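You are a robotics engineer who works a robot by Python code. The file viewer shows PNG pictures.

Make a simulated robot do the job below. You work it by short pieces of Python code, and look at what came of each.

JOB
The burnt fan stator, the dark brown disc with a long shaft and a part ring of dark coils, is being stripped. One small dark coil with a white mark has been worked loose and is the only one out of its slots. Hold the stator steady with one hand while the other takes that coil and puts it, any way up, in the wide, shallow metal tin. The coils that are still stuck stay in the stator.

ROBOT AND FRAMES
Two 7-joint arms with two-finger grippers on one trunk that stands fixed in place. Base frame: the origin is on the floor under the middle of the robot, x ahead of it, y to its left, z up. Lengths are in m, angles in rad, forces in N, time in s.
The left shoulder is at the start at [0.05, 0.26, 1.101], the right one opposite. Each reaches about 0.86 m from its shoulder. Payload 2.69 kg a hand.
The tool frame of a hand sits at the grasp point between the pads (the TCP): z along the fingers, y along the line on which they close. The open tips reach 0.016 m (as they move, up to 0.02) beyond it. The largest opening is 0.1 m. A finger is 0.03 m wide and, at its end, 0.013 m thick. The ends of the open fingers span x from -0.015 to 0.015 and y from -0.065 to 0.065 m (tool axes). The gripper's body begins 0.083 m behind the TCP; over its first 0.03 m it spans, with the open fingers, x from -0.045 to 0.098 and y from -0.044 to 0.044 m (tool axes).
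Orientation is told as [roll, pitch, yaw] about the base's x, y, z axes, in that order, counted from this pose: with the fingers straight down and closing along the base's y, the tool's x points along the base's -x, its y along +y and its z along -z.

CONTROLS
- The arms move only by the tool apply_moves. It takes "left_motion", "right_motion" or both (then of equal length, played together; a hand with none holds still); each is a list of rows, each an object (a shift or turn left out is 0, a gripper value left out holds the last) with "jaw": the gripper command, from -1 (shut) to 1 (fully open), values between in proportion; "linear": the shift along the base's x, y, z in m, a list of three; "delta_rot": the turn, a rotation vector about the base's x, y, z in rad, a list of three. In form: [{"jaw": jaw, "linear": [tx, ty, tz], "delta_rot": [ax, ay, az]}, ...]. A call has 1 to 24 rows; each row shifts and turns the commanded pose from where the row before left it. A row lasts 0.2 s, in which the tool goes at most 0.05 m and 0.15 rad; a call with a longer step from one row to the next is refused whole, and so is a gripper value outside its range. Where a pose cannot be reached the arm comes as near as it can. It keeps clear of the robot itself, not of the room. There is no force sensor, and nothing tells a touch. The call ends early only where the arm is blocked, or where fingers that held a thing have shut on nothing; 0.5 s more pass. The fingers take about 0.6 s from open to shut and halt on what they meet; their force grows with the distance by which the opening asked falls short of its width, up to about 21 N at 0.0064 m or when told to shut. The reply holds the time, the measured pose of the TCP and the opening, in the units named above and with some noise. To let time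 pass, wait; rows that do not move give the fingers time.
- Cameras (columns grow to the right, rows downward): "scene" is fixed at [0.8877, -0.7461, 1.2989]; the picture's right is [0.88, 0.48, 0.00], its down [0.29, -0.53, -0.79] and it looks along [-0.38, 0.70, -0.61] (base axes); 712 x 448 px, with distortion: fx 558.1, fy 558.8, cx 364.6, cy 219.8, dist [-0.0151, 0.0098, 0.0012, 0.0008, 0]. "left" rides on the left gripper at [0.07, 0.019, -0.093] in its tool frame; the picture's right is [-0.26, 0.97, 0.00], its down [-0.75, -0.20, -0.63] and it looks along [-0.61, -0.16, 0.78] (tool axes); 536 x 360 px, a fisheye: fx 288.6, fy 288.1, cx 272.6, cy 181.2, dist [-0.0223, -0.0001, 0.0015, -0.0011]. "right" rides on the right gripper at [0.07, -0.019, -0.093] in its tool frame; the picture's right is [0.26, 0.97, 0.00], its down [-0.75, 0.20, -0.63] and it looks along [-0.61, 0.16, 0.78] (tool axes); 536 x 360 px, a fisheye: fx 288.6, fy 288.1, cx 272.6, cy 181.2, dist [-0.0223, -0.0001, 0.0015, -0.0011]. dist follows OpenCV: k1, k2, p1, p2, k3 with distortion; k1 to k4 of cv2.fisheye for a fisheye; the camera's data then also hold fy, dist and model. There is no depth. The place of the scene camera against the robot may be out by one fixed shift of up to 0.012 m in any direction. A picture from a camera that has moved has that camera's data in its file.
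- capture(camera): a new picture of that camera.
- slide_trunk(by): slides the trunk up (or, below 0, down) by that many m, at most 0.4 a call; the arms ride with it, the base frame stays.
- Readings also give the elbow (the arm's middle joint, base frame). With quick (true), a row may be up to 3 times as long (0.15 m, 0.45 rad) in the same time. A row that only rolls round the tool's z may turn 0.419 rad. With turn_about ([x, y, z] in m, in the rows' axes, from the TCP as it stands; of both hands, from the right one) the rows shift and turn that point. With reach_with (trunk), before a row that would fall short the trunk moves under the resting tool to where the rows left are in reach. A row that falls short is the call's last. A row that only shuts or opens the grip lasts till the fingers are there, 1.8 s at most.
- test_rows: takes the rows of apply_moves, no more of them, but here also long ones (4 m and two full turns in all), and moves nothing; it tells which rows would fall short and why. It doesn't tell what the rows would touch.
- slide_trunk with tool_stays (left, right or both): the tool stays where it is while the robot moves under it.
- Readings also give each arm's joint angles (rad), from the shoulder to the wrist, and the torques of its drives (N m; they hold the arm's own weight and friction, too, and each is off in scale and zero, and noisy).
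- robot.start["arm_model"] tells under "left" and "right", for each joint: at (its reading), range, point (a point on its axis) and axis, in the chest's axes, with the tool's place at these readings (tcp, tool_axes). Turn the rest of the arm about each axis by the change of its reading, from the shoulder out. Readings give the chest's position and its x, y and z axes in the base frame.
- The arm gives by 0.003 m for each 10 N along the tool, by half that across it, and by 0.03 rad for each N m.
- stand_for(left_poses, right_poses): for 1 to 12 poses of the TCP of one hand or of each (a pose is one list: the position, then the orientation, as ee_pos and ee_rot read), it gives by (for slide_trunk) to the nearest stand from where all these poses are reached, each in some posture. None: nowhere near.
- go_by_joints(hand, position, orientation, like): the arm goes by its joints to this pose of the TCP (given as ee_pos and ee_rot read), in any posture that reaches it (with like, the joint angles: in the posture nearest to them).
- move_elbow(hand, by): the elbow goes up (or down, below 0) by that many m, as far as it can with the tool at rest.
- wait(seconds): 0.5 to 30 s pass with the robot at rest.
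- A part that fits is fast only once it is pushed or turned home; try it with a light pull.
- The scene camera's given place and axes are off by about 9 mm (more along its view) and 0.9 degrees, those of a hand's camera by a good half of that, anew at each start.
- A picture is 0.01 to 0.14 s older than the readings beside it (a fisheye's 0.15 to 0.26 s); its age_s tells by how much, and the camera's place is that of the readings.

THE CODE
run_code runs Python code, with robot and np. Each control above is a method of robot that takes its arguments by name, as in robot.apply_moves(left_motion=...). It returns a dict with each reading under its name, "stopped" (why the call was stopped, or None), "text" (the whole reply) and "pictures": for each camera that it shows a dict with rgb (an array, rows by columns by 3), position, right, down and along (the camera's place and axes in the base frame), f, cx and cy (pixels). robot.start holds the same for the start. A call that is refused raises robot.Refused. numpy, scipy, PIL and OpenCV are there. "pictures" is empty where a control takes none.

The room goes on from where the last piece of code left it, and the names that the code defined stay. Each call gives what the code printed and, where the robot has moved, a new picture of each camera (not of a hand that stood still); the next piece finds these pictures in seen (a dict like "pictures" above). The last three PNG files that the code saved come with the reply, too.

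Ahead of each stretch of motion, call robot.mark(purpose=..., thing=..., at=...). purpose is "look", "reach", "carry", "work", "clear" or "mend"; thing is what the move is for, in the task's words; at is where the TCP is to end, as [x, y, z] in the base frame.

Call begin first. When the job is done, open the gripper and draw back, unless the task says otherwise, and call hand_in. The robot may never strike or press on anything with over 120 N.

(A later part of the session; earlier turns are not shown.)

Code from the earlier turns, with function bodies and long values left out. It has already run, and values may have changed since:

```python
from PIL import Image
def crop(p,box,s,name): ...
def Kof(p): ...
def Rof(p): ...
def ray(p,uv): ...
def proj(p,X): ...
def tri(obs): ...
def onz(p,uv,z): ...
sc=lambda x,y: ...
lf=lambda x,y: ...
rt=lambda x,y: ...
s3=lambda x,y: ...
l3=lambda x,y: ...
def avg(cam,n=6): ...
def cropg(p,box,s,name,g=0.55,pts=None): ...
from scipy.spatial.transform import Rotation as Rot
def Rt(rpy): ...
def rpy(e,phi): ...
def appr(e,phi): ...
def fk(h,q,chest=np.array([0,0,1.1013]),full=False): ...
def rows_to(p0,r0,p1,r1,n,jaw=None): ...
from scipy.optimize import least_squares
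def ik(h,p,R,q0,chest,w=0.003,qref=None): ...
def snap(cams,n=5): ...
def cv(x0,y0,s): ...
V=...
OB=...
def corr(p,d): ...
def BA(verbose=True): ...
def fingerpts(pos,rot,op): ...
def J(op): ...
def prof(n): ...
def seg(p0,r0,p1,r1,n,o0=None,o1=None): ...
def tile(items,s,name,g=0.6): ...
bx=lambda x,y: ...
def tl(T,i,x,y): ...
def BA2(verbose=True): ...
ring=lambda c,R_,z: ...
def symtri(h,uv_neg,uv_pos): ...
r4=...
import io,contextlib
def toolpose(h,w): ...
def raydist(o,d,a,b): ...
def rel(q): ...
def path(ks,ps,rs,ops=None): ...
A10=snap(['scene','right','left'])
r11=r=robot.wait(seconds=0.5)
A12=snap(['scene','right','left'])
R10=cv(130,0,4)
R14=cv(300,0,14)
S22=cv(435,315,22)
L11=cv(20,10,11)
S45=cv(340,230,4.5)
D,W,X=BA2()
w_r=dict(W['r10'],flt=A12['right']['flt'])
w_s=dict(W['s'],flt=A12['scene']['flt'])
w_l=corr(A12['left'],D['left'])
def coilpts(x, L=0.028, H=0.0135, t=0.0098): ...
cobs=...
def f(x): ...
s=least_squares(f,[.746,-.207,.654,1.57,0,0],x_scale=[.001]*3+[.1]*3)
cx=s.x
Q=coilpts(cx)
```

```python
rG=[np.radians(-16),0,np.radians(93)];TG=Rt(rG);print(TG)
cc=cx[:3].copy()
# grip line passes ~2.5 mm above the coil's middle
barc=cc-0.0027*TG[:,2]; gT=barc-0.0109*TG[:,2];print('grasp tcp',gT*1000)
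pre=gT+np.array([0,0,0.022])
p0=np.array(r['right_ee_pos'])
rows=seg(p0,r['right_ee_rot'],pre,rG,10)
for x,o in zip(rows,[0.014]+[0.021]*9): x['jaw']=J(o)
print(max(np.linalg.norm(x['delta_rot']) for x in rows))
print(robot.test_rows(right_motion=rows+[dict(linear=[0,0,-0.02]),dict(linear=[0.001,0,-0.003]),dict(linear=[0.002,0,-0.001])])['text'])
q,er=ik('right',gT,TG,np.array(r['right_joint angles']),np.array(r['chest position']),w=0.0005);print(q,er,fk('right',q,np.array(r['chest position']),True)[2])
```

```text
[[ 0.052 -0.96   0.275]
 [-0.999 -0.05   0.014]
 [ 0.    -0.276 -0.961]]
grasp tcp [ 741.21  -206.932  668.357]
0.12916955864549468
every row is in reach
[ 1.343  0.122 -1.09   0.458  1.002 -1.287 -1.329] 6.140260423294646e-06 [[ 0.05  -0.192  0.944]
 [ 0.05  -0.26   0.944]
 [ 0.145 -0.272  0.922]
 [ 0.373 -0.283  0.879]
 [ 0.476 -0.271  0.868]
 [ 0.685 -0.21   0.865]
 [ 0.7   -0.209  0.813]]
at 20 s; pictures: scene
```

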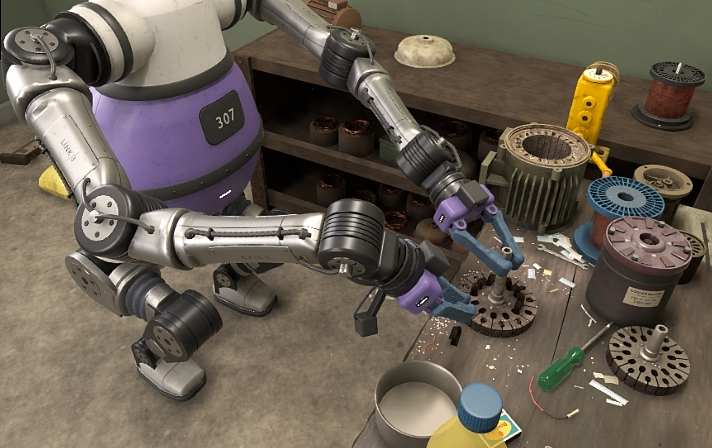

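```python
robot.mark(purpose='mend',thing='loose coil that slipped onto the bench',at=gT.tolist())
r13=r=robot.apply_moves(right_motion=rows);print(pre*1000,r['text'])
A13=snap(['scene','right','left'])
cropg(corr(A13['left'],D['left']),(0,0,160,150),6.5,'a.png',g=0.55)
cropg(corr(A13['right'],D['right']),(170,30,400,210),5,'b.png',g=0.55)
cropg(A13['scene'],(390,200,560,370),6,'c.png',g=0.7)
```

```text
[ 741.21  -206.932  690.357] time: 22.7
left_ee_pos: [0.7779, -0.1186, 0.7504]
left_ee_rot: [-0.017, -1.224, -0.449]
left_opening: 0.0086
left_joint angles: [1.307, -0.244, -1.401, 0.473, 0.454, -0.325, 0.859]
left_joint torques: [20.43, -3.21, 1.77, 3.91, -0.04, 0.71, 0.1]
left_elbow: [0.3537, 0.1632, 0.8682]
right_ee_pos: [0.7415, -0.2072, 0.6906]
right_ee_rot: [-0.276, 0.0, 1.627]
right_opening: 0.0211
right_joint angles: [1.367, 0.14, -1.082, 0.497, 1.005, -1.332, -1.321]
right_joint torques: [21.76, 0.39, 2.94, 3.92, -0.18, 0.31, 0.16]
right_elbow: [0.3769, -0.2908, 0.8865]
right joints allow a turn about the tool's z of: [4.363, -1.745]
trunk travel left (down, up): [-0.003, 0.32]
chest position: [-0.0004, -0.0003, 0.9442]
chest axes: [[1.0, 0.0, 0.0], [0.0, 1.0, -0.0001], [0.0, 0.0001, 1.0]]
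at 23 s; pictures: scene, right, a.png, b.png, c.png
```

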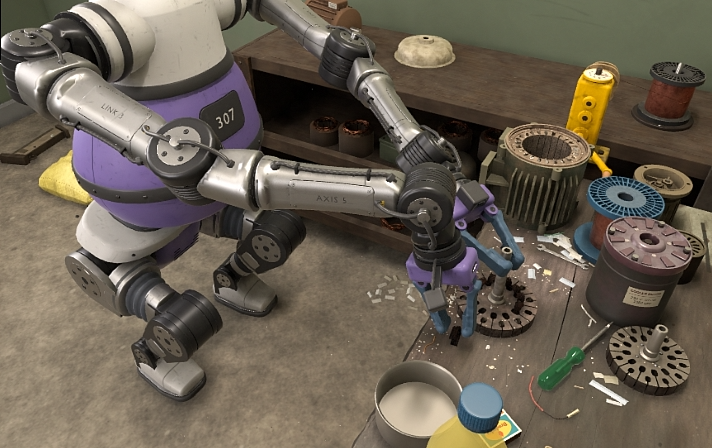

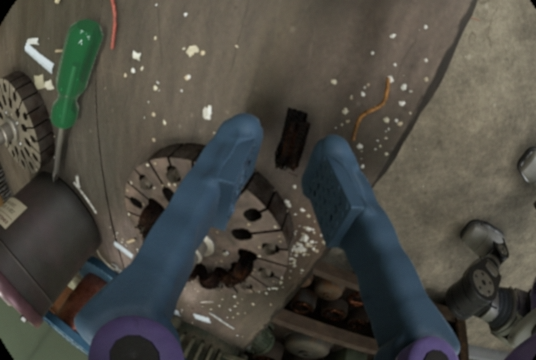

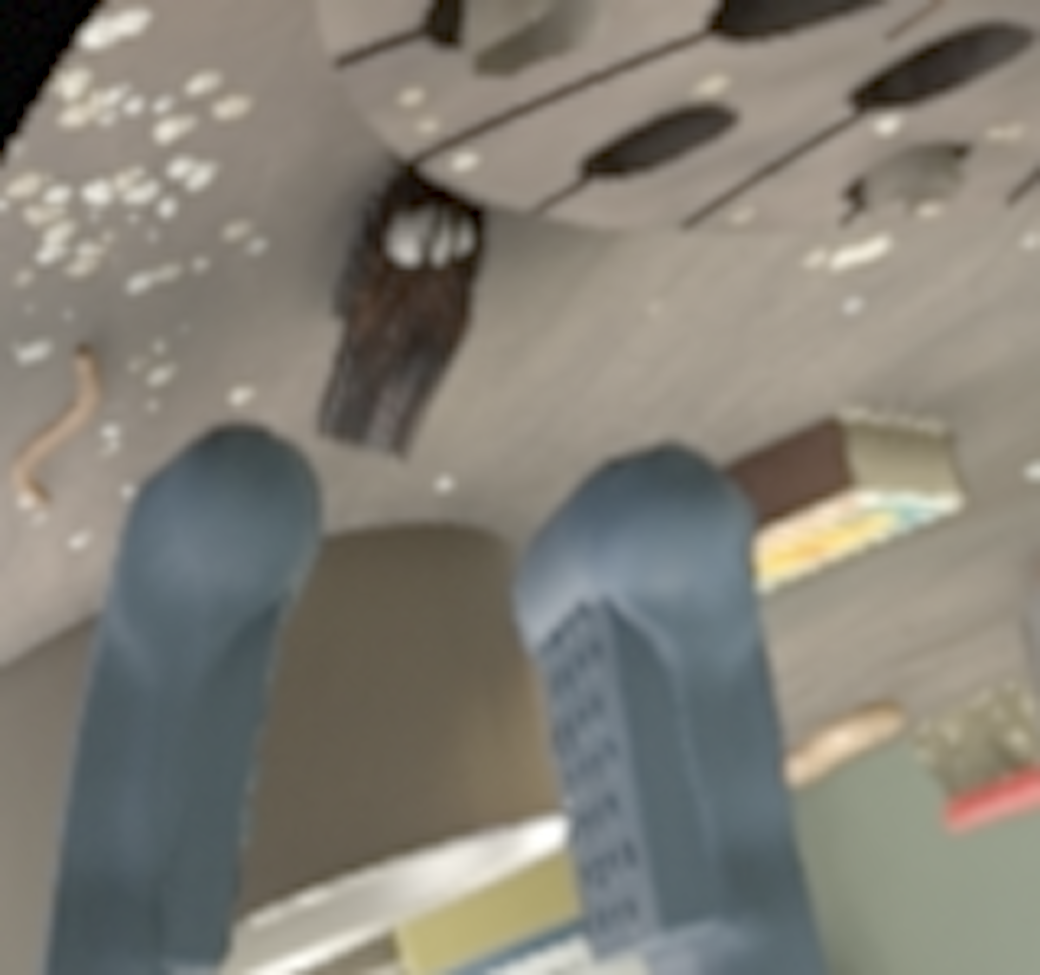

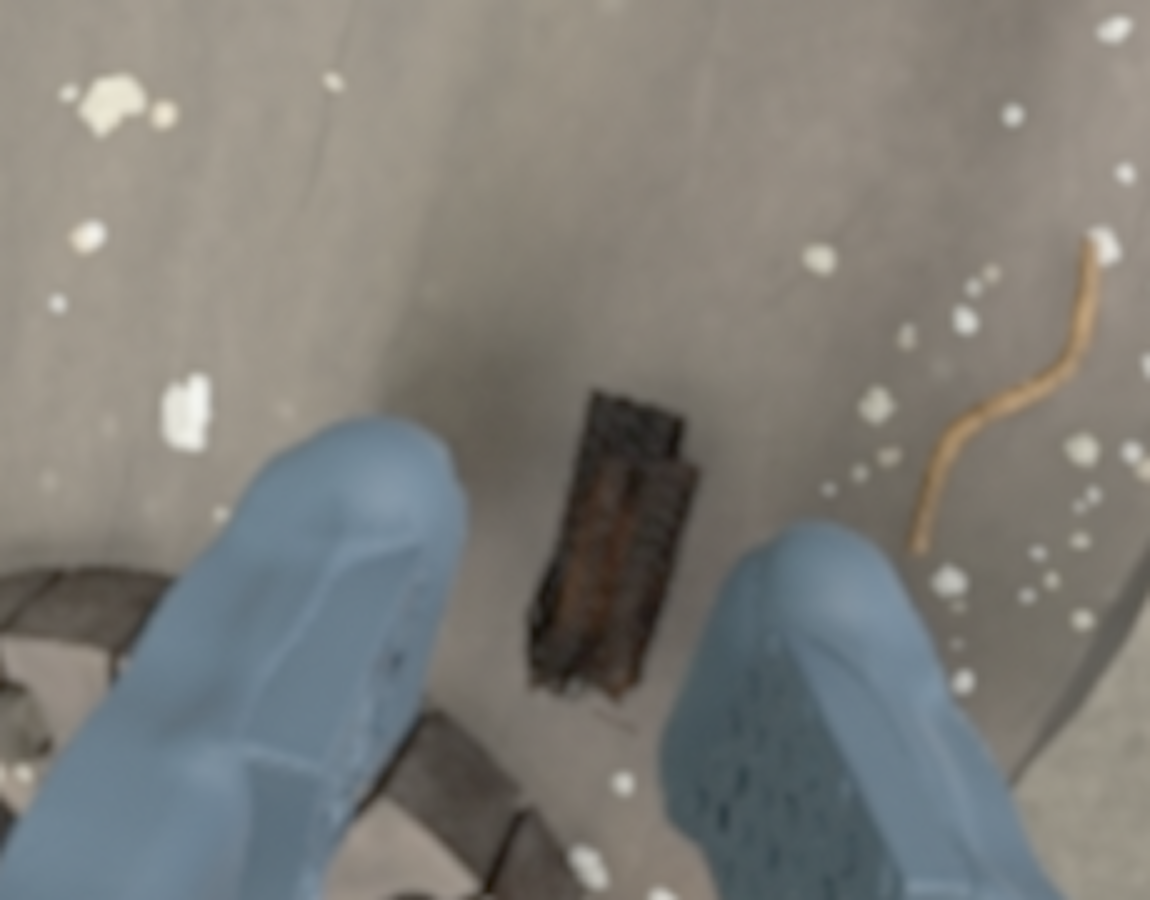

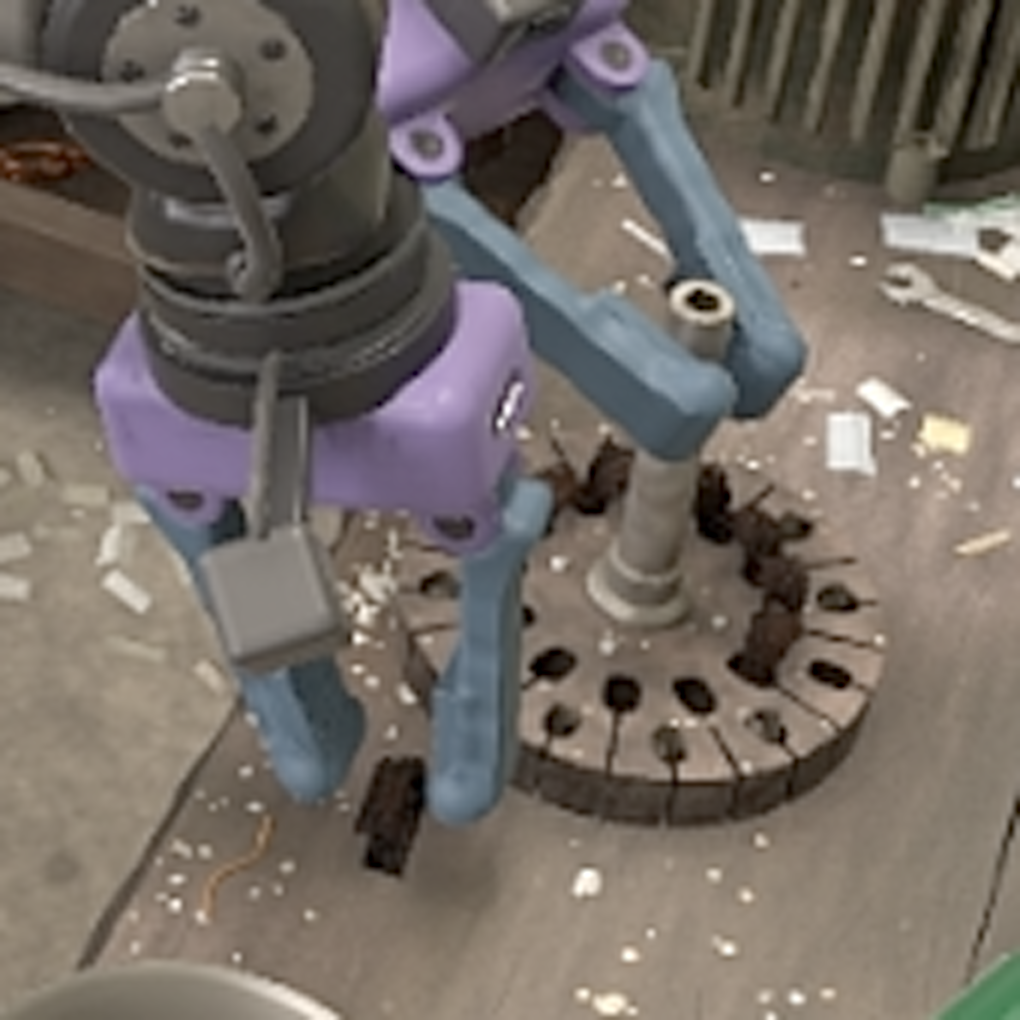

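```python
R13=cv(170,30,5);L13=cv(0,0,6.5)
V['r13']=('right',A13['right']);V['l13']=('left',A13['left'])
OB['crumb']['r13']=R13(187,413);OB['crumb2']['r13']=R13(112,103);OB['c3']['r13']=R13(624,782);OB['sleeve'].pop('r10',None)
OB['c4']=dict(s=S22(145,822),r13=R13(820,258),l13=L13(444,484))
OB['c5']=dict(s=S22(63,650),r13=R13(949,581)) if False else dict(s=cv(390,200,6)(269,820),r13=R13(919,550),l13=L13(84,350))
OB['crumb2']['l13']=L13(858,254);OB['h2b']['l13']=L13(944,66);OB['h1b']['r13']=(242,234);OB['paper']['r13']=(202,318)
OB['o1b']=dict(r10=R10(939,337),l13=L13(660,140),r13=(251.5,214.5))
OB['top2']['l13']=(375,77.5)
with contextlib.redirect_stdout(io.StringIO()) as so: D,W,X=BA2()
print(so.getvalue().split('\n')[0]);print({n:(X[n]*1000).round(1) for n in ('crumb','crumb2','c3','c4','c5','paper')})
w_r=dict(W['r10'],flt=A12['right']['flt']);w_s=dict(W['s'],flt=A12['scene']['flt']);w_l=W['l13'];w_n=W['r13']
cobs=[(w_s,S22(350,640),19),(w_s,S22(482,682),0),(w_s,S22(312,515),37),(w_r,R14(485,45),19),(w_r,R14(280,120),0),(w_r,R14(338,400),18),(w_l,L13(320,432),37),(w_l,L13(406,458),18),(w_n,R13(592,389),0),(w_n,R13(686,414),19),(w_n,R13(702,467),37)]
def f(x):
    Q=coilpts(x,t=0.0092);res=[(proj(w,Q[i])[0]-u)*(0.5 if w is w_l else 1) for w,u,i in cobs]
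    mk=(Q[9]+Q[28])/2
    res.append((proj(w_l,mk)[0]-L13(430,236))*0.5)
    for w,u,i,j in[(w_r,R14(560,625),18,13),(w_s,S22(365,370),37,32),(w_s,S22(545,470),0,5),(w_n,R13(660,620),37,32),(w_n,R13(545,560),0,5)]:
        a,b=proj(w,Q[[i,j]]);d=(b-a)/np.linalg.norm(b-a);e=np.array(u)-a;res.append([d[0]*e[1]-d[1]*e[0]])
    return np.concatenate(res)
s=least_squares(f,cx,x_scale=[.001]*3+[.1]*3);cx=s.x;print(cx[:3]*1000,np.degrees(cx[3:]),s.fun.round(1));Q=coilpts(cx,t=0.0092)
pt,Tr=toolpose('right',w_n);print('tcp cam',pt*1000)
sN=[(115,580),(135,495),(190,445),(240,424),(295,450),(320,510),(300,580)];sF=[(520,620),(520,560),(570,495),(620,457),(680,445),(735,480),(755,530)]
sRn=[(270,460),(330,425),(390,418),(445,450),(468,520),(440,640)];sRp=[(890,560),(820,522),(760,540),(715,600),(680,680),(660,760)]
def f2(x):
    a,yc,zt,rho=x;res=[]
    for sil,s_,w,cvf in((sN,1,w_l,L13),(sF,-1,w_l,L13),(sRn,-1,w_n,R13),(sRp,1,w_n,R13)):
        for u in sil:
            o,d=ray(w,cvf(*u));res.append(raydist(o,d,pt+Tr@[a,s_*yc,zt],pt+Tr@[-a,s_*yc,zt])-rho)
    return np.array(res)*1000
s=least_squares(f2,[.009,.018,.011,.007],x_scale=.001,diff_step=1e-3);print(s.x*1000,s.fun.round(1));cap2=s.x
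print('near ball',(pt+Tr@[0,cap2[1],cap2[2]])*1000,'far ball',(pt+Tr@[0,-cap2[1],cap2[2]])*1000)
cropg(w_n,(250,90,340,190),10,'a.png',g=0.45,pts=Q)
```

```text
rms 7.940515117569602 max 99.54734534402358 g [ 10.529  43.395 -22.168  21.941 -21.894  26.07  -21.436]
{'crumb': array([ 792.7, -199.2,  649.9]), 'crumb2': array([ 808.5, -230.7,  650.6]), 'c3': array([ 740.6, -184.4,  631.8]), 'c4': array([ 738.6, -243.2,  659.3]), 'c5': array([ 718. , -218.5,  650.8]), 'paper': array([762. ,  57.5, 649.2])}
[ 744.861 -206.972  658.161] [ 95.168 -16.208  -0.456] [-0.7  0.5 -0.6 -0.6 -0.6 -0.4 -1.6 -0.8 -1.4  1.7 -2.  -2.6 -0.2  0.3  0.3 -1.5  0.4  1.2  0.3  0.3  0.5  2.6 -0.1 -0.   0.1  0.5  0.  -0.4  0.6]
tcp cam [ 741.595 -209.624  689.253]
[ 8.599 18.966  8.825  8.384] [ 0.7  0.3 -0.7 -0.3 -0.5 -0.5 -0.9 -0.6  0.3  0.3 -0.3 -0.3 -0.4 -0.   0.2 -0.2  0.3  0.4 -0.1 -0.1 -0.3  0.6  0.7  0.7  0.9 -0.1]
near ball [ 725.804 -210.436  675.557] far ball [ 762.227 -208.509  685.978]
at 23 s; pictures: a.png
```

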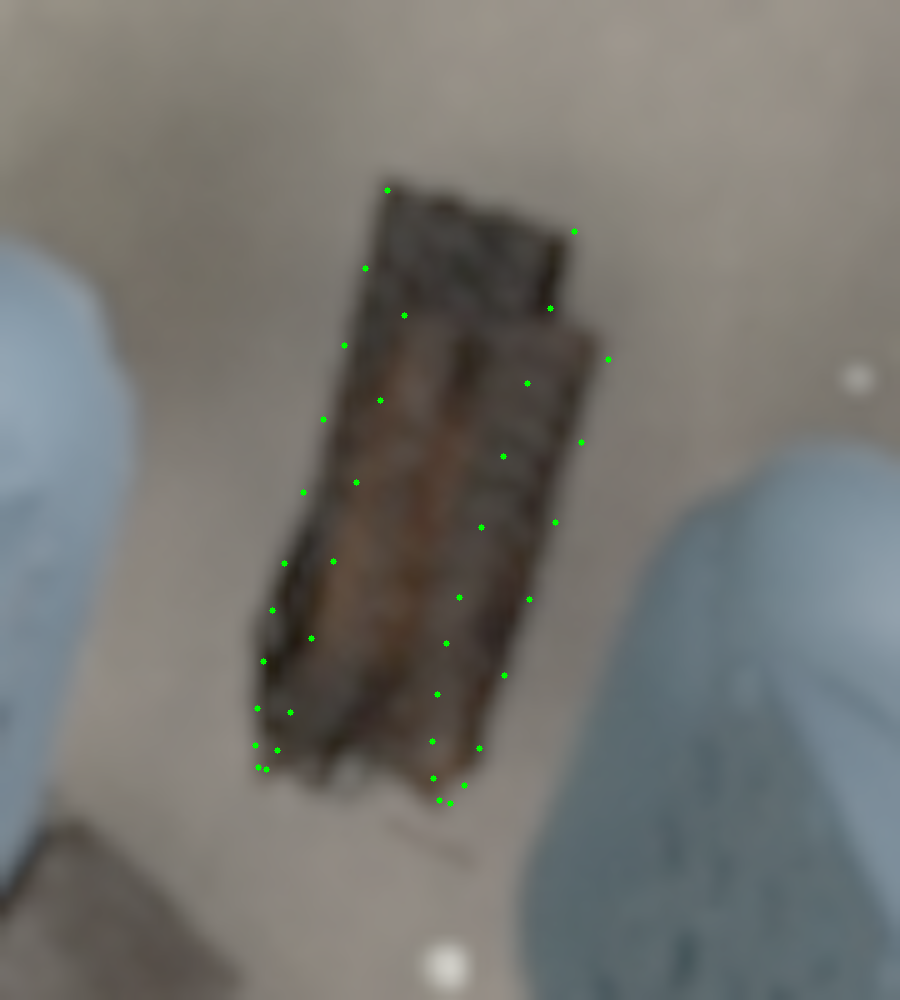

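```python
del OB['c3']['r13'];OB['c4']['s']=cv(390,200,6)(310,915)
with contextlib.redirect_stdout(io.StringIO()) as so: D,W,X=BA2()
print('\n'.join(so.getvalue().split('\n')[:20]));print({n:(X[n]*1000).round(1) for n in ('crumb','crumb2','c3','c4','c5','paper')})
for n in OB:
    for v,u in OB[n].items():
        e=np.linalg.norm(proj(W[v],X[n])[0]-u)
        if e>1.0: print('bad',n,v,round(e,1))
w_r=dict(W['r10'],flt=A12['right']['flt']);w_s=dict(W['s'],flt=A12['scene']['flt']);w_l=W['l13'];w_n=W['r13']
cobs=[(w_s,S22(350,640),19),(w_s,S22(482,682),0),(w_s,S22(312,515),37),(w_r,R14(485,45),19),(w_r,R14(280,120),0),(w_r,R14(338,400),18),(w_l,L13(320,432),37),(w_l,L13(406,458),18),(w_n,R13(592,389),0),(w_n,R13(686,414),19),(w_n,R13(702,467),37)]
s=least_squares(f,cx,x_scale=[.001]*3+[.1]*3);cx=s.x;print(cx[:3]*1000,np.degrees(cx[3:]),s.fun.round(1))
pt,Tr=toolpose('right',w_n);print('tcp cam',pt*1000)
s=least_squares(f2,[.009,.018,.011,.007],x_scale=.001,diff_step=1e-3);print(s.x*1000,s.fun.round(1));cap2=s.x
print('near ball',(pt+Tr@[0,cap2[1],cap2[2]])*1000,'far ball',(pt+Tr@[0,-cap2[1],cap2[2]])*1000)
```

```text
rms 5.416364208661051 max 95.29690486901345 g [ 10.52   43.351 -22.288  21.92  -22.01   26.043 -21.558]
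[[-0.108 -0.223  0.18   0.171 -1.074  0.458]
 [-0.199 -0.097  0.356  0.228 -1.285 -0.8  ]
 [-0.102  0.324  0.167 -0.666  0.133 -0.021]
 [ 0.006 -0.173 -0.187  0.44   0.47  -0.462]
 [ 0.164  0.476 -0.19  -2.322  1.373 -0.499]
 [ 0.502 -0.002 -1.024  3.304  0.539 -1.039]
 [-0.229  0.872 -0.078 -0.879  1.451  0.315]
 [ 0.286 -0.883 -0.199 -0.382 -1.055 -3.201]
 [ 0.894  0.196  0.92  -0.075 -0.517 -0.673]
 [-0.097 -0.991 -0.068  0.901  0.467 -1.292]
 [ 0.324  0.6   -2.283 -0.329 -0.474  1.851]
 [ 0.872  0.202  0.886  0.166  0.981 -0.46 ]
 [ 0.003  0.068  0.115  0.772  2.827  0.173]
 [ 1.143 -0.53   0.515 -0.267  0.442  0.961]
 [ 0.401 -0.073 -0.101 -0.395 -1.176  0.504]]
scene [ -3.564  -0.402  11.038 -17.341   8.146   1.395] +- [1.6 1.8 2.2 2.  1.9 1.9]
left [ 0.512  0.414  6.352 15.654 -6.726 -0.164] +- [0.2 0.7 0.4 1.7 1.5 1.1]
right [-3.734 -0.567  8.133 -1.536 -4.61   3.756] +- [0.2 0.7 0.4 1.6 1.4 1.1]
h1 [ 752.854 -143.458  667.471] [0.3 0.3 0.8]
{'crumb': array([ 792.7, -199.2,  650.1]), 'crumb2': array([ 808.5, -230.6,  650.7]), 'c3': array([ 732.6, -205.3,  650.1]), 'c4': array([ 738.6, -243. ,  659.5]), 'c5': array([ 718. , -218.2,  650.9]), 'paper': array([761.9,  57.5, 649.4])}
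bad c4 s 2.5
bad c4 l13 28.6
[ 744.879 -206.866  658.266] [ 95.195 -16.12   -0.512] [-0.6  0.5 -0.5 -0.6 -0.5 -0.4 -1.3 -0.6 -1.1  1.9 -1.7 -2.4 -0.2  0.3  0.4 -1.6  0.4  1.   0.3  0.   0.5  2.3 -0.  -0.   0.1  0.4 -0.1 -0.5  0.6]
tcp cam [ 741.652 -209.463  689.307]
[ 8.516 18.963  8.774  8.384] [ 0.7  0.4 -0.7 -0.3 -0.6 -0.6 -0.9 -0.5  0.4  0.4 -0.3 -0.4 -0.4 -0.1  0.2 -0.2  0.3  0.4 -0.1 -0.1 -0.2  0.6  0.7  0.7  0.9 -0.1]
near ball [ 725.844 -210.265  675.667] far ball [ 762.266 -208.359  686.072]
at 23 s; pictures: none, as the robot has not moved
```

```python
OB['c4']['l13']=L13(240,395)
with contextlib.redirect_stdout(io.StringIO()) as so: D,W,X=BA2()
print(so.getvalue().split('\n')[0]);print({n:(X[n]*1000).round(1) for n in ('crumb','crumb2','c3','c4','c5','paper','h2b')})
for n in OB:
    for v,u in OB[n].items():
        e=np.linalg.norm(proj(W[v],X[n])[0]-u)
        if e>1.0: print('bad',n,v,round(e,1))
w_r=dict(W['r10'],flt=A12['right']['flt']);w_s=dict(W['s'],flt=A12['scene']['flt']);w_l=W['l13'];w_n=W['r13']
cobs=[(w_s,S22(350,640),19),(w_s,S22(482,682),0),(w_s,S22(312,515),37),(w_r,R14(485,45),19),(w_r,R14(280,120),0),(w_r,R14(338,400),18),(w_l,L13(320,432),37),(w_l,L13(406,458),18),(w_n,R13(592,389),0),(w_n,R13(686,414),19),(w_n,R13(702,467),37)]
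s=least_squares(f,cx,x_scale=[.001]*3+[.1]*3);cx=s.x;print(cx[:3]*1000,np.degrees(cx[3:]),s.fun.round(1))
pt,Tr=toolpose('right',w_n);print('tcp cam',pt*1000)
s=least_squares(f2,[.009,.018,.011,.007],x_scale=.001,diff_step=1e-3);print(s.x*1000,s.fun.round(1));cap2=s.x
print('near ball',(pt+Tr@[0,cap2[1],cap2[2]])*1000,'far ball',(pt+Tr@[0,-cap2[1],cap2[2]])*1000)
print('coil in tool',Tr.T@(cx[:3]-pt)*1000)
```

```text
rms 0.7371132297465292 max 3.1822529000555733 g [ 10.511  43.313 -22.26   21.897 -21.987  26.02  -21.526]
{'crumb': array([ 792.6, -199.1,  650. ]), 'crumb2': array([ 808.5, -230.5,  650.6]), 'c3': array([ 732.6, -205.3,  650.2]), 'c4': array([ 738. , -240.5,  650.7]), 'c5': array([ 718. , -218.1,  651.1]), 'paper': array([762. ,  57.6, 649.4]), 'h2b': array([ 765.8, -152.2,  667.9])}
[ 744.835 -206.753  658.321] [ 95.149 -15.969  -0.528] [-0.6  0.4 -0.5 -0.7 -0.5 -0.5 -1.2 -0.6 -1.   1.9 -1.7 -2.4 -0.4  0.3  0.1 -1.5  0.4  0.8  0.3 -0.   0.4  2.1 -0.3 -0.1  0.1  0.5 -0.  -0.6  0.5]
tcp cam [ 741.545 -209.344  689.41 ]
[ 8.649 18.902  8.831  8.305] [ 0.5  0.2 -0.8 -0.3 -0.3 -0.3 -0.6 -0.8  0.1  0.2 -0.4 -0.2 -0.2  0.2  0.2 -0.2  0.2  0.3 -0.1 -0.1 -0.3  0.5  0.6  0.7  0.9 -0.1]
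near ball [ 725.813 -210.131  675.73 ] far ball [ 762.118 -208.256  686.107]
coil in tool [-2.33   5.246 30.842]
at 23 s; pictures: none, as the robot has not moved
```

```python
dv=np.array([0.0001,0.002,-0.0172])
rows=[dict(linear=(dv*w).tolist(),jaw=J(o)) for w,o in zip((0.35,0.45,0.2),(0.021,0.021,0.0175))]
r14=r=robot.apply_moves(right_motion=rows);print(r['text'])
A14=snap(['scene','right','left'])
cropg(A14['left'],(0,0,160,150),6.5,'a.png',g=0.55)
cropg(A14['right'],(170,30,400,210),5,'b.png',g=0.55)
cropg(A14['scene'],(415,290,505,370),11,'c.png',g=0.6)
```

```text
time: 23.9
left_ee_pos: [0.7779, -0.1186, 0.7504]
left_ee_rot: [-0.017, -1.224, -0.449]
left_opening: 0.0086
left_joint angles: [1.307, -0.243, -1.401, 0.473, 0.454, -0.325, 0.859]
left_joint torques: [20.53, -3.21, 1.64, 3.9, -0.01, 0.77, 0.06]
left_elbow: [0.3537, 0.1632, 0.8682]
right_ee_pos: [0.7403, -0.2066, 0.6738]
right_ee_rot: [-0.276, 0.0, 1.624]
right_opening: 0.0181
right_joint angles: [1.344, 0.131, -1.082, 0.48, 0.997, -1.302, -1.323]
right_joint torques: [21.51, -0.92, 3.0, 3.59, -0.16, 0.4, 0.07]
right_elbow: [0.3728, -0.2836, 0.8792]
right joints allow a turn about the tool's z of: [4.363, -1.571]
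trunk travel left (down, up): [-0.003, 0.32]
chest position: [-0.0004, -0.0004, 0.9442]
chest axes: [[1.0, 0.0, 0.0], [0.0, 1.0, 0.0], [0.0, 0.0, 1.0]]
at 24 s; pictures: scene, right, a.png, b.png, c.png
```

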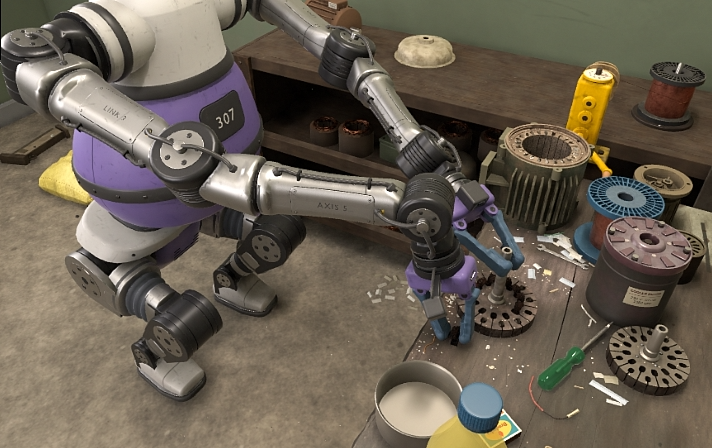

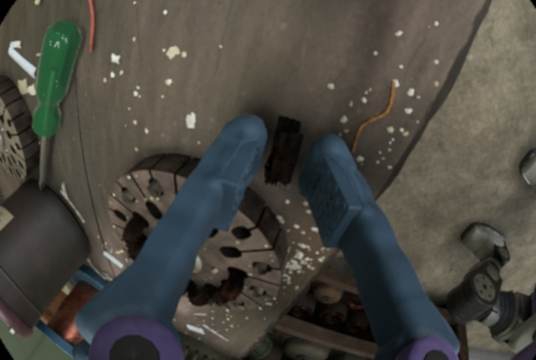

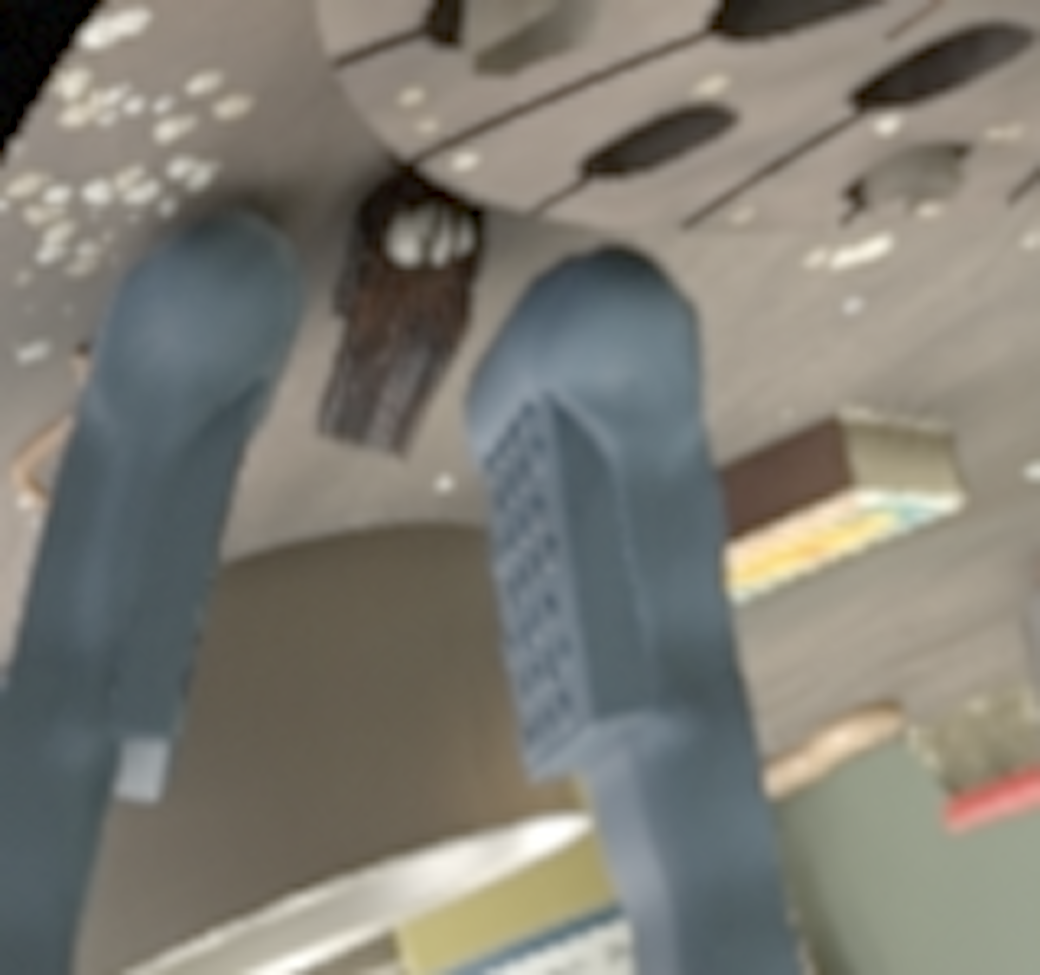

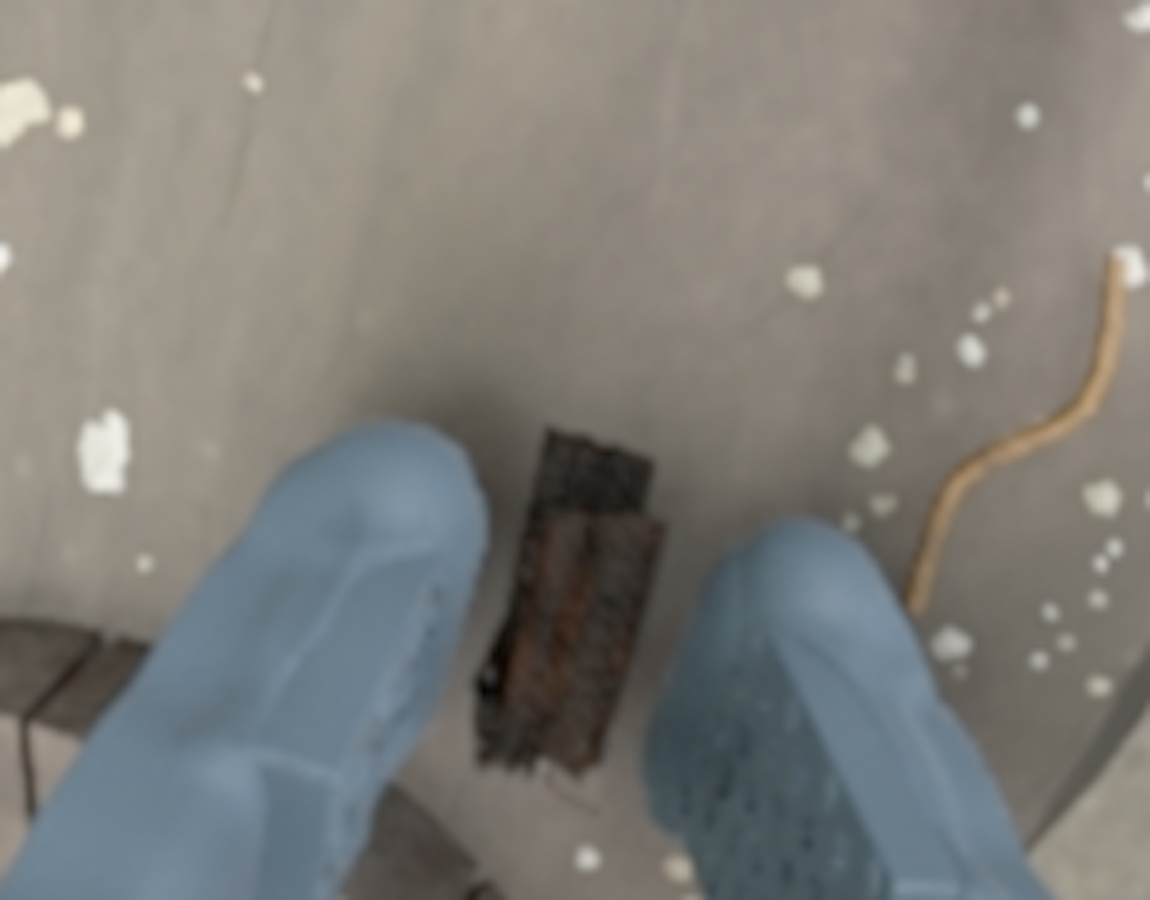

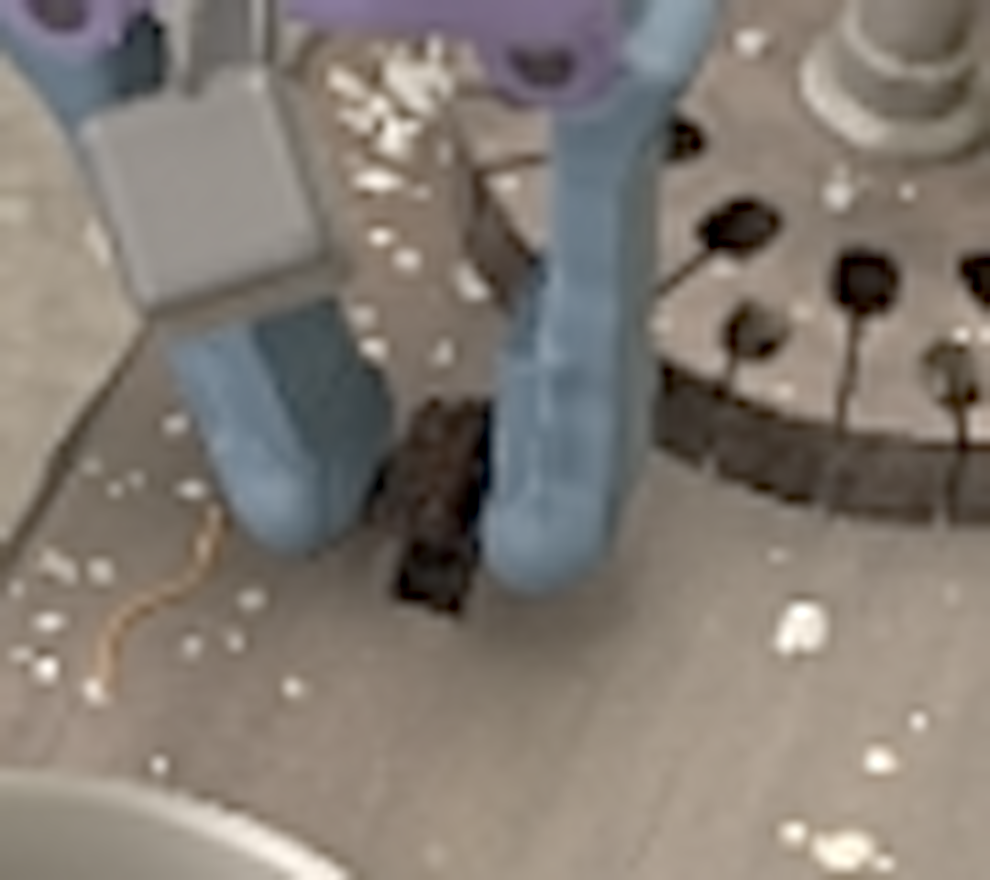

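```python
r15=r=robot.apply_moves(right_motion=[dict(linear=[0.0012,0.0005,-0.0025],jaw=J(0.0135)),dict(linear=[0,0,-0.0017]),dict(jaw=-1)]);print(r['text'])
A15=snap(['scene','right','left'])
cropg(A15['left'],(0,0,160,150),6.5,'a.png',g=0.55)
cropg(A15['right'],(170,30,400,210),5,'b.png',g=0.55)
cropg(A15['scene'],(415,290,505,370),11,'c.png',g=0.6)
```

```text
time: 25.0
left_ee_pos: [0.7779, -0.1186, 0.7504]
left_ee_rot: [-0.017, -1.224, -0.449]
left_opening: 0.0086
left_joint angles: [1.307, -0.244, -1.401, 0.471, 0.454, -0.323, 0.859]
left_joint torques: [20.53, -3.47, 1.7, 3.59, -0.01, 0.85, 0.07]
left_elbow: [0.3537, 0.1632, 0.8682]
right_ee_pos: [0.7413, -0.2058, 0.6714]
right_ee_rot: [-0.277, -0.002, 1.626]
right_opening: 0.0092
right_joint angles: [1.347, 0.115, -1.079, 0.447, 0.997, -1.29, -1.335]
right_joint torques: [19.98, 0.05, 2.8, 3.15, -0.11, 0.25, 0.06]
right_elbow: [0.3748, -0.2822, 0.8821]
right joints allow a turn about the tool's z of: [4.363, -1.571]
trunk travel left (down, up): [-0.003, 0.32]
chest position: [-0.0005, -0.0004, 0.9442]
chest axes: [[1.0, 0.0, 0.0001], [0.0, 1.0, 0.0], [-0.0001, 0.0, 1.0]]
at 25 s; pictures: scene, right, a.png, b.png, c.png
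```

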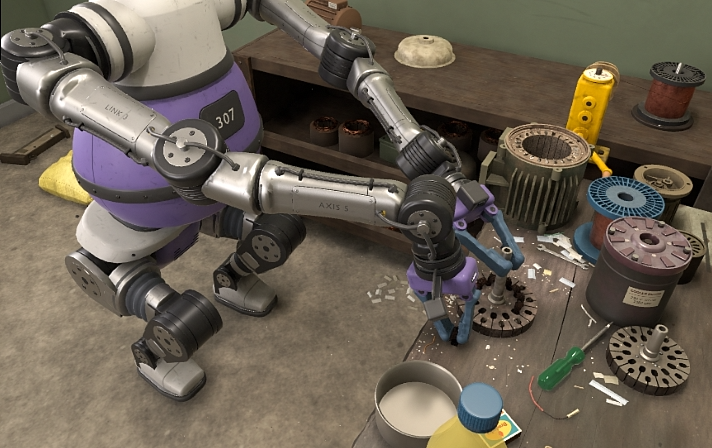

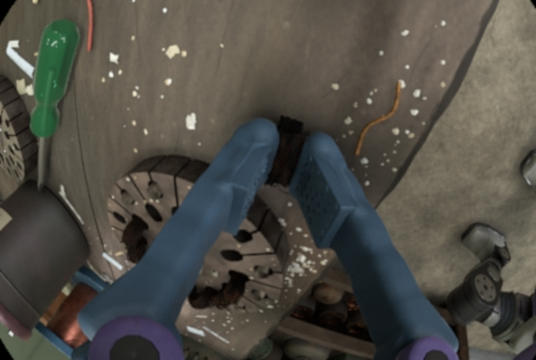

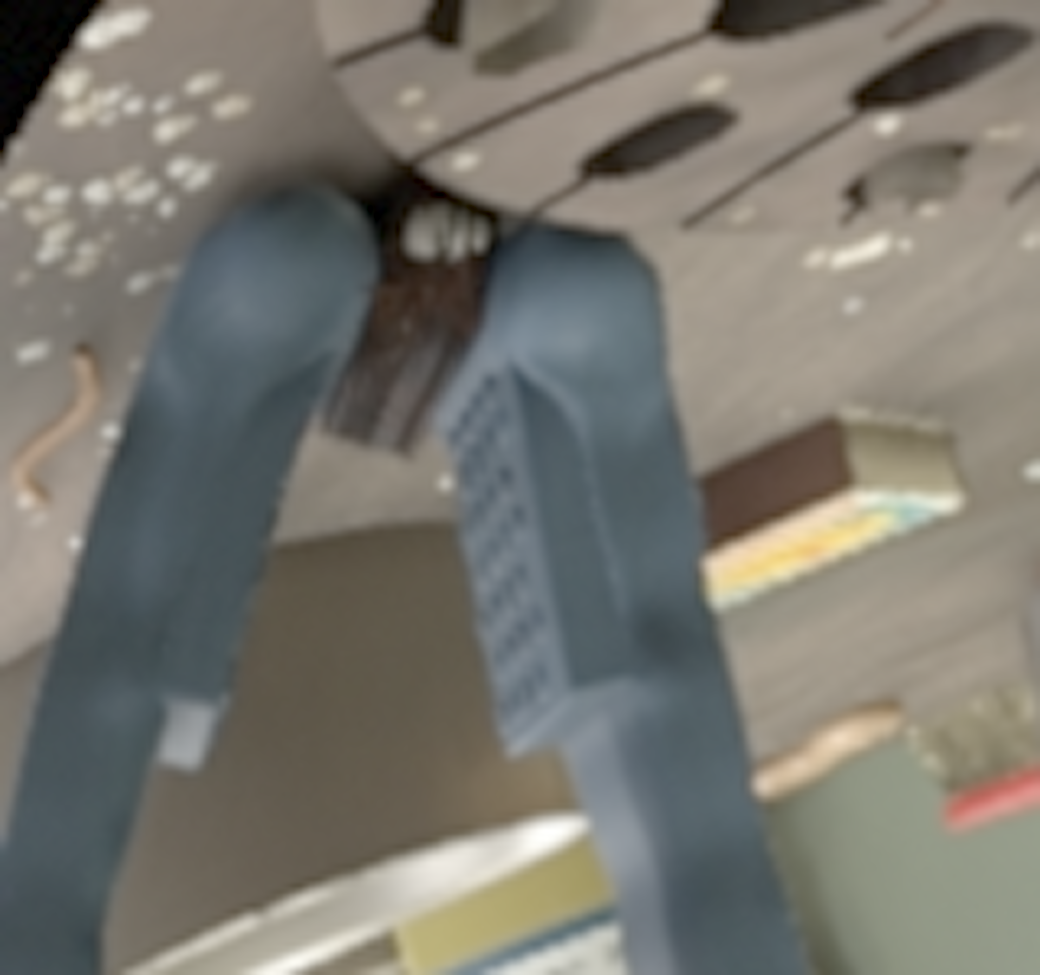

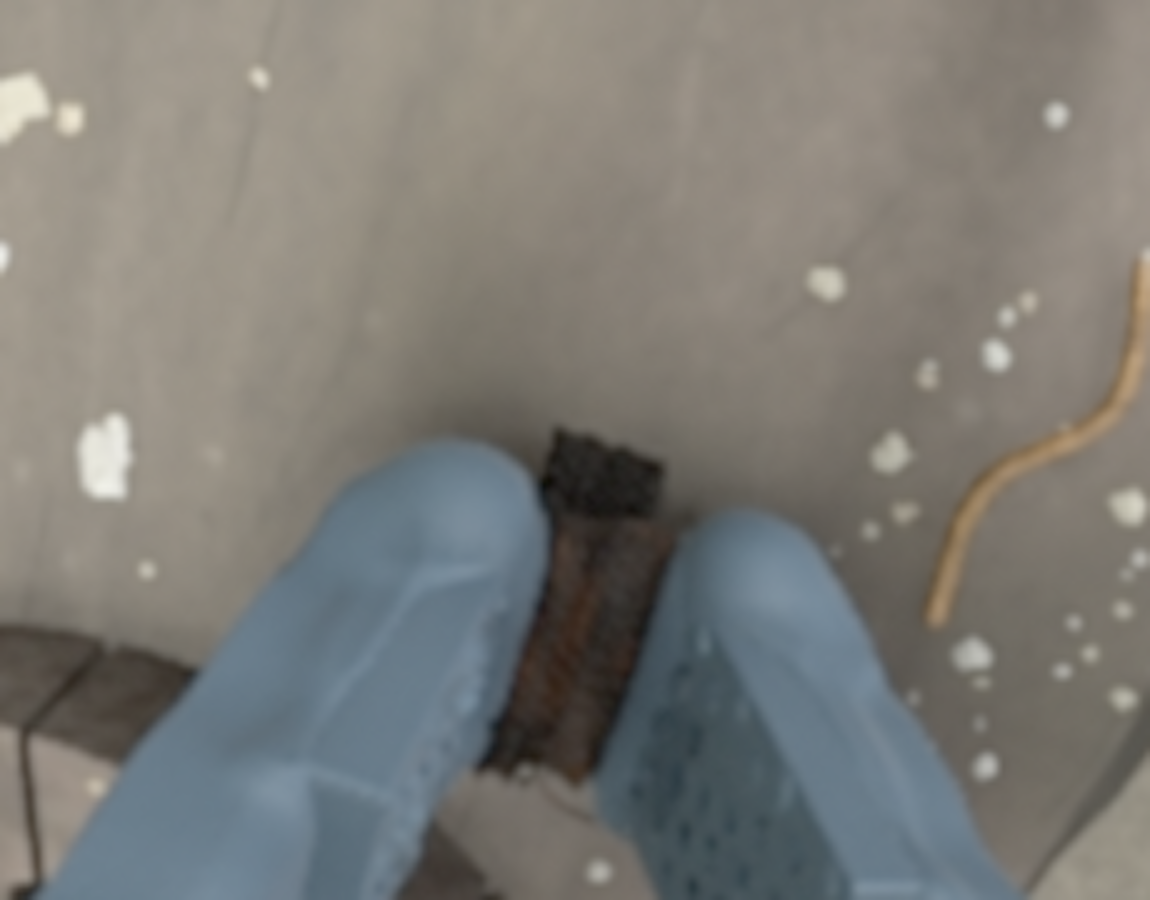

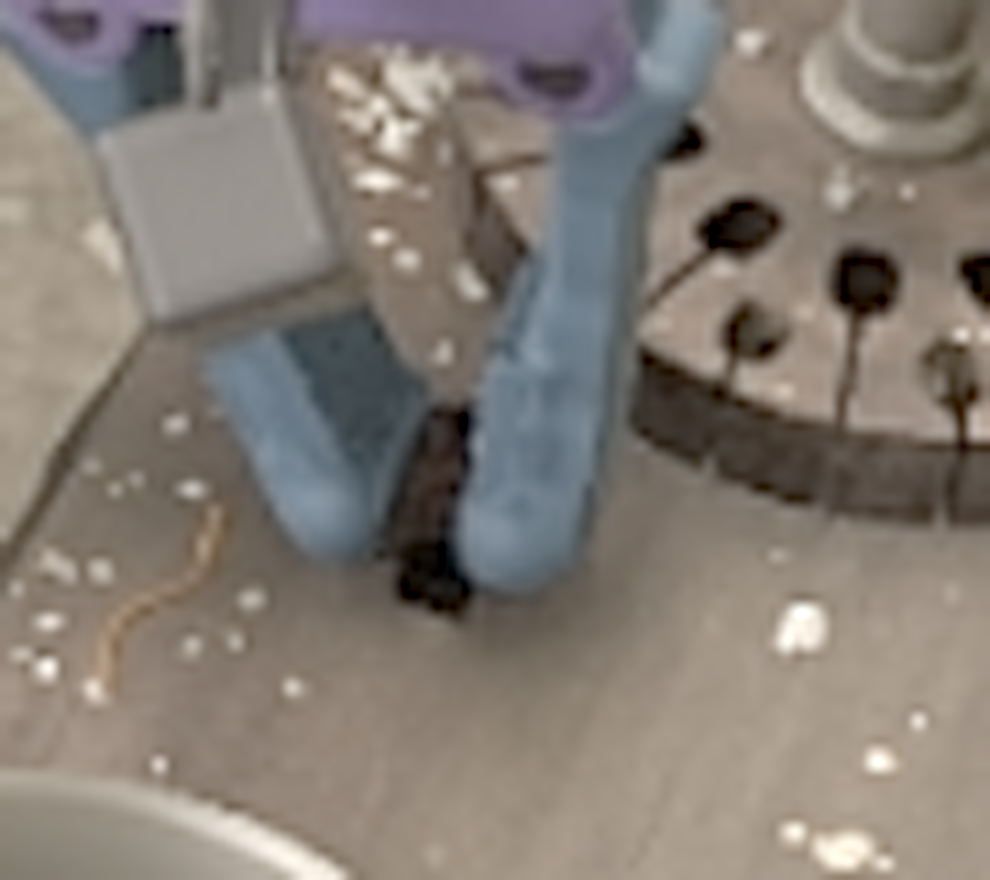

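```python
robot.mark(purpose='carry',thing='loose coil, into the wide shallow metal tin',at=[0.745,-0.352,0.675])
r16=r=robot.apply_moves(right_motion=[dict(linear=[0,-0.001,0.007],jaw=-1),dict(linear=[0,-0.005,0.011],jaw=-1)]);print(r['text'])
A16=snap(['scene','right','left'])
cropg(A16['left'],(0,0,160,150),6.5,'a.png',g=0.55)
def pair(a,b,box,s,name,g=0.5):
    cropg(a,box,s,name,g);i1=np.array(Image.open(name));cropg(b,box,s,name,g);i2=np.array(Image.open(name));Image.fromarray(np.hstack([i1,i2])).save(name)
pair(A15['right'],A16['right'],(250,100,330,200),8,'b.png')
```

```text
time: 25.9
left_ee_pos: [0.7779, -0.1186, 0.7504]
left_ee_rot: [-0.017, -1.224, -0.449]
left_opening: 0.0086
left_joint angles: [1.307, -0.243, -1.401, 0.473, 0.452, -0.325, 0.859]
left_joint torques: [20.31, -3.0, 1.85, 4.21, -0.16, 0.74, 0.11]
left_elbow: [0.3537, 0.1632, 0.8682]
right_ee_pos: [0.7423, -0.2108, 0.6877]
right_ee_rot: [-0.276, -0.002, 1.626]
right_opening: 0.0092
right_joint angles: [1.363, 0.138, -1.072, 0.483, 0.998, -1.325, -1.332]
right_joint torques: [22.12, 0.26, 2.96, 3.97, -0.19, 0.38, 0.17]
right_elbow: [0.3743, -0.2864, 0.8873]
right joints allow a turn about the tool's z of: [4.363, -1.571]
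trunk travel left (down, up): [-0.003, 0.32]
chest position: [-0.0003, -0.0004, 0.9442]
chest axes: [[1.0, 0.0, -0.0001], [0.0, 1.0, -0.0001], [0.0001, 0.0001, 1.0]]
at 26 s; pictures: scene, right, a.png, b.png
```

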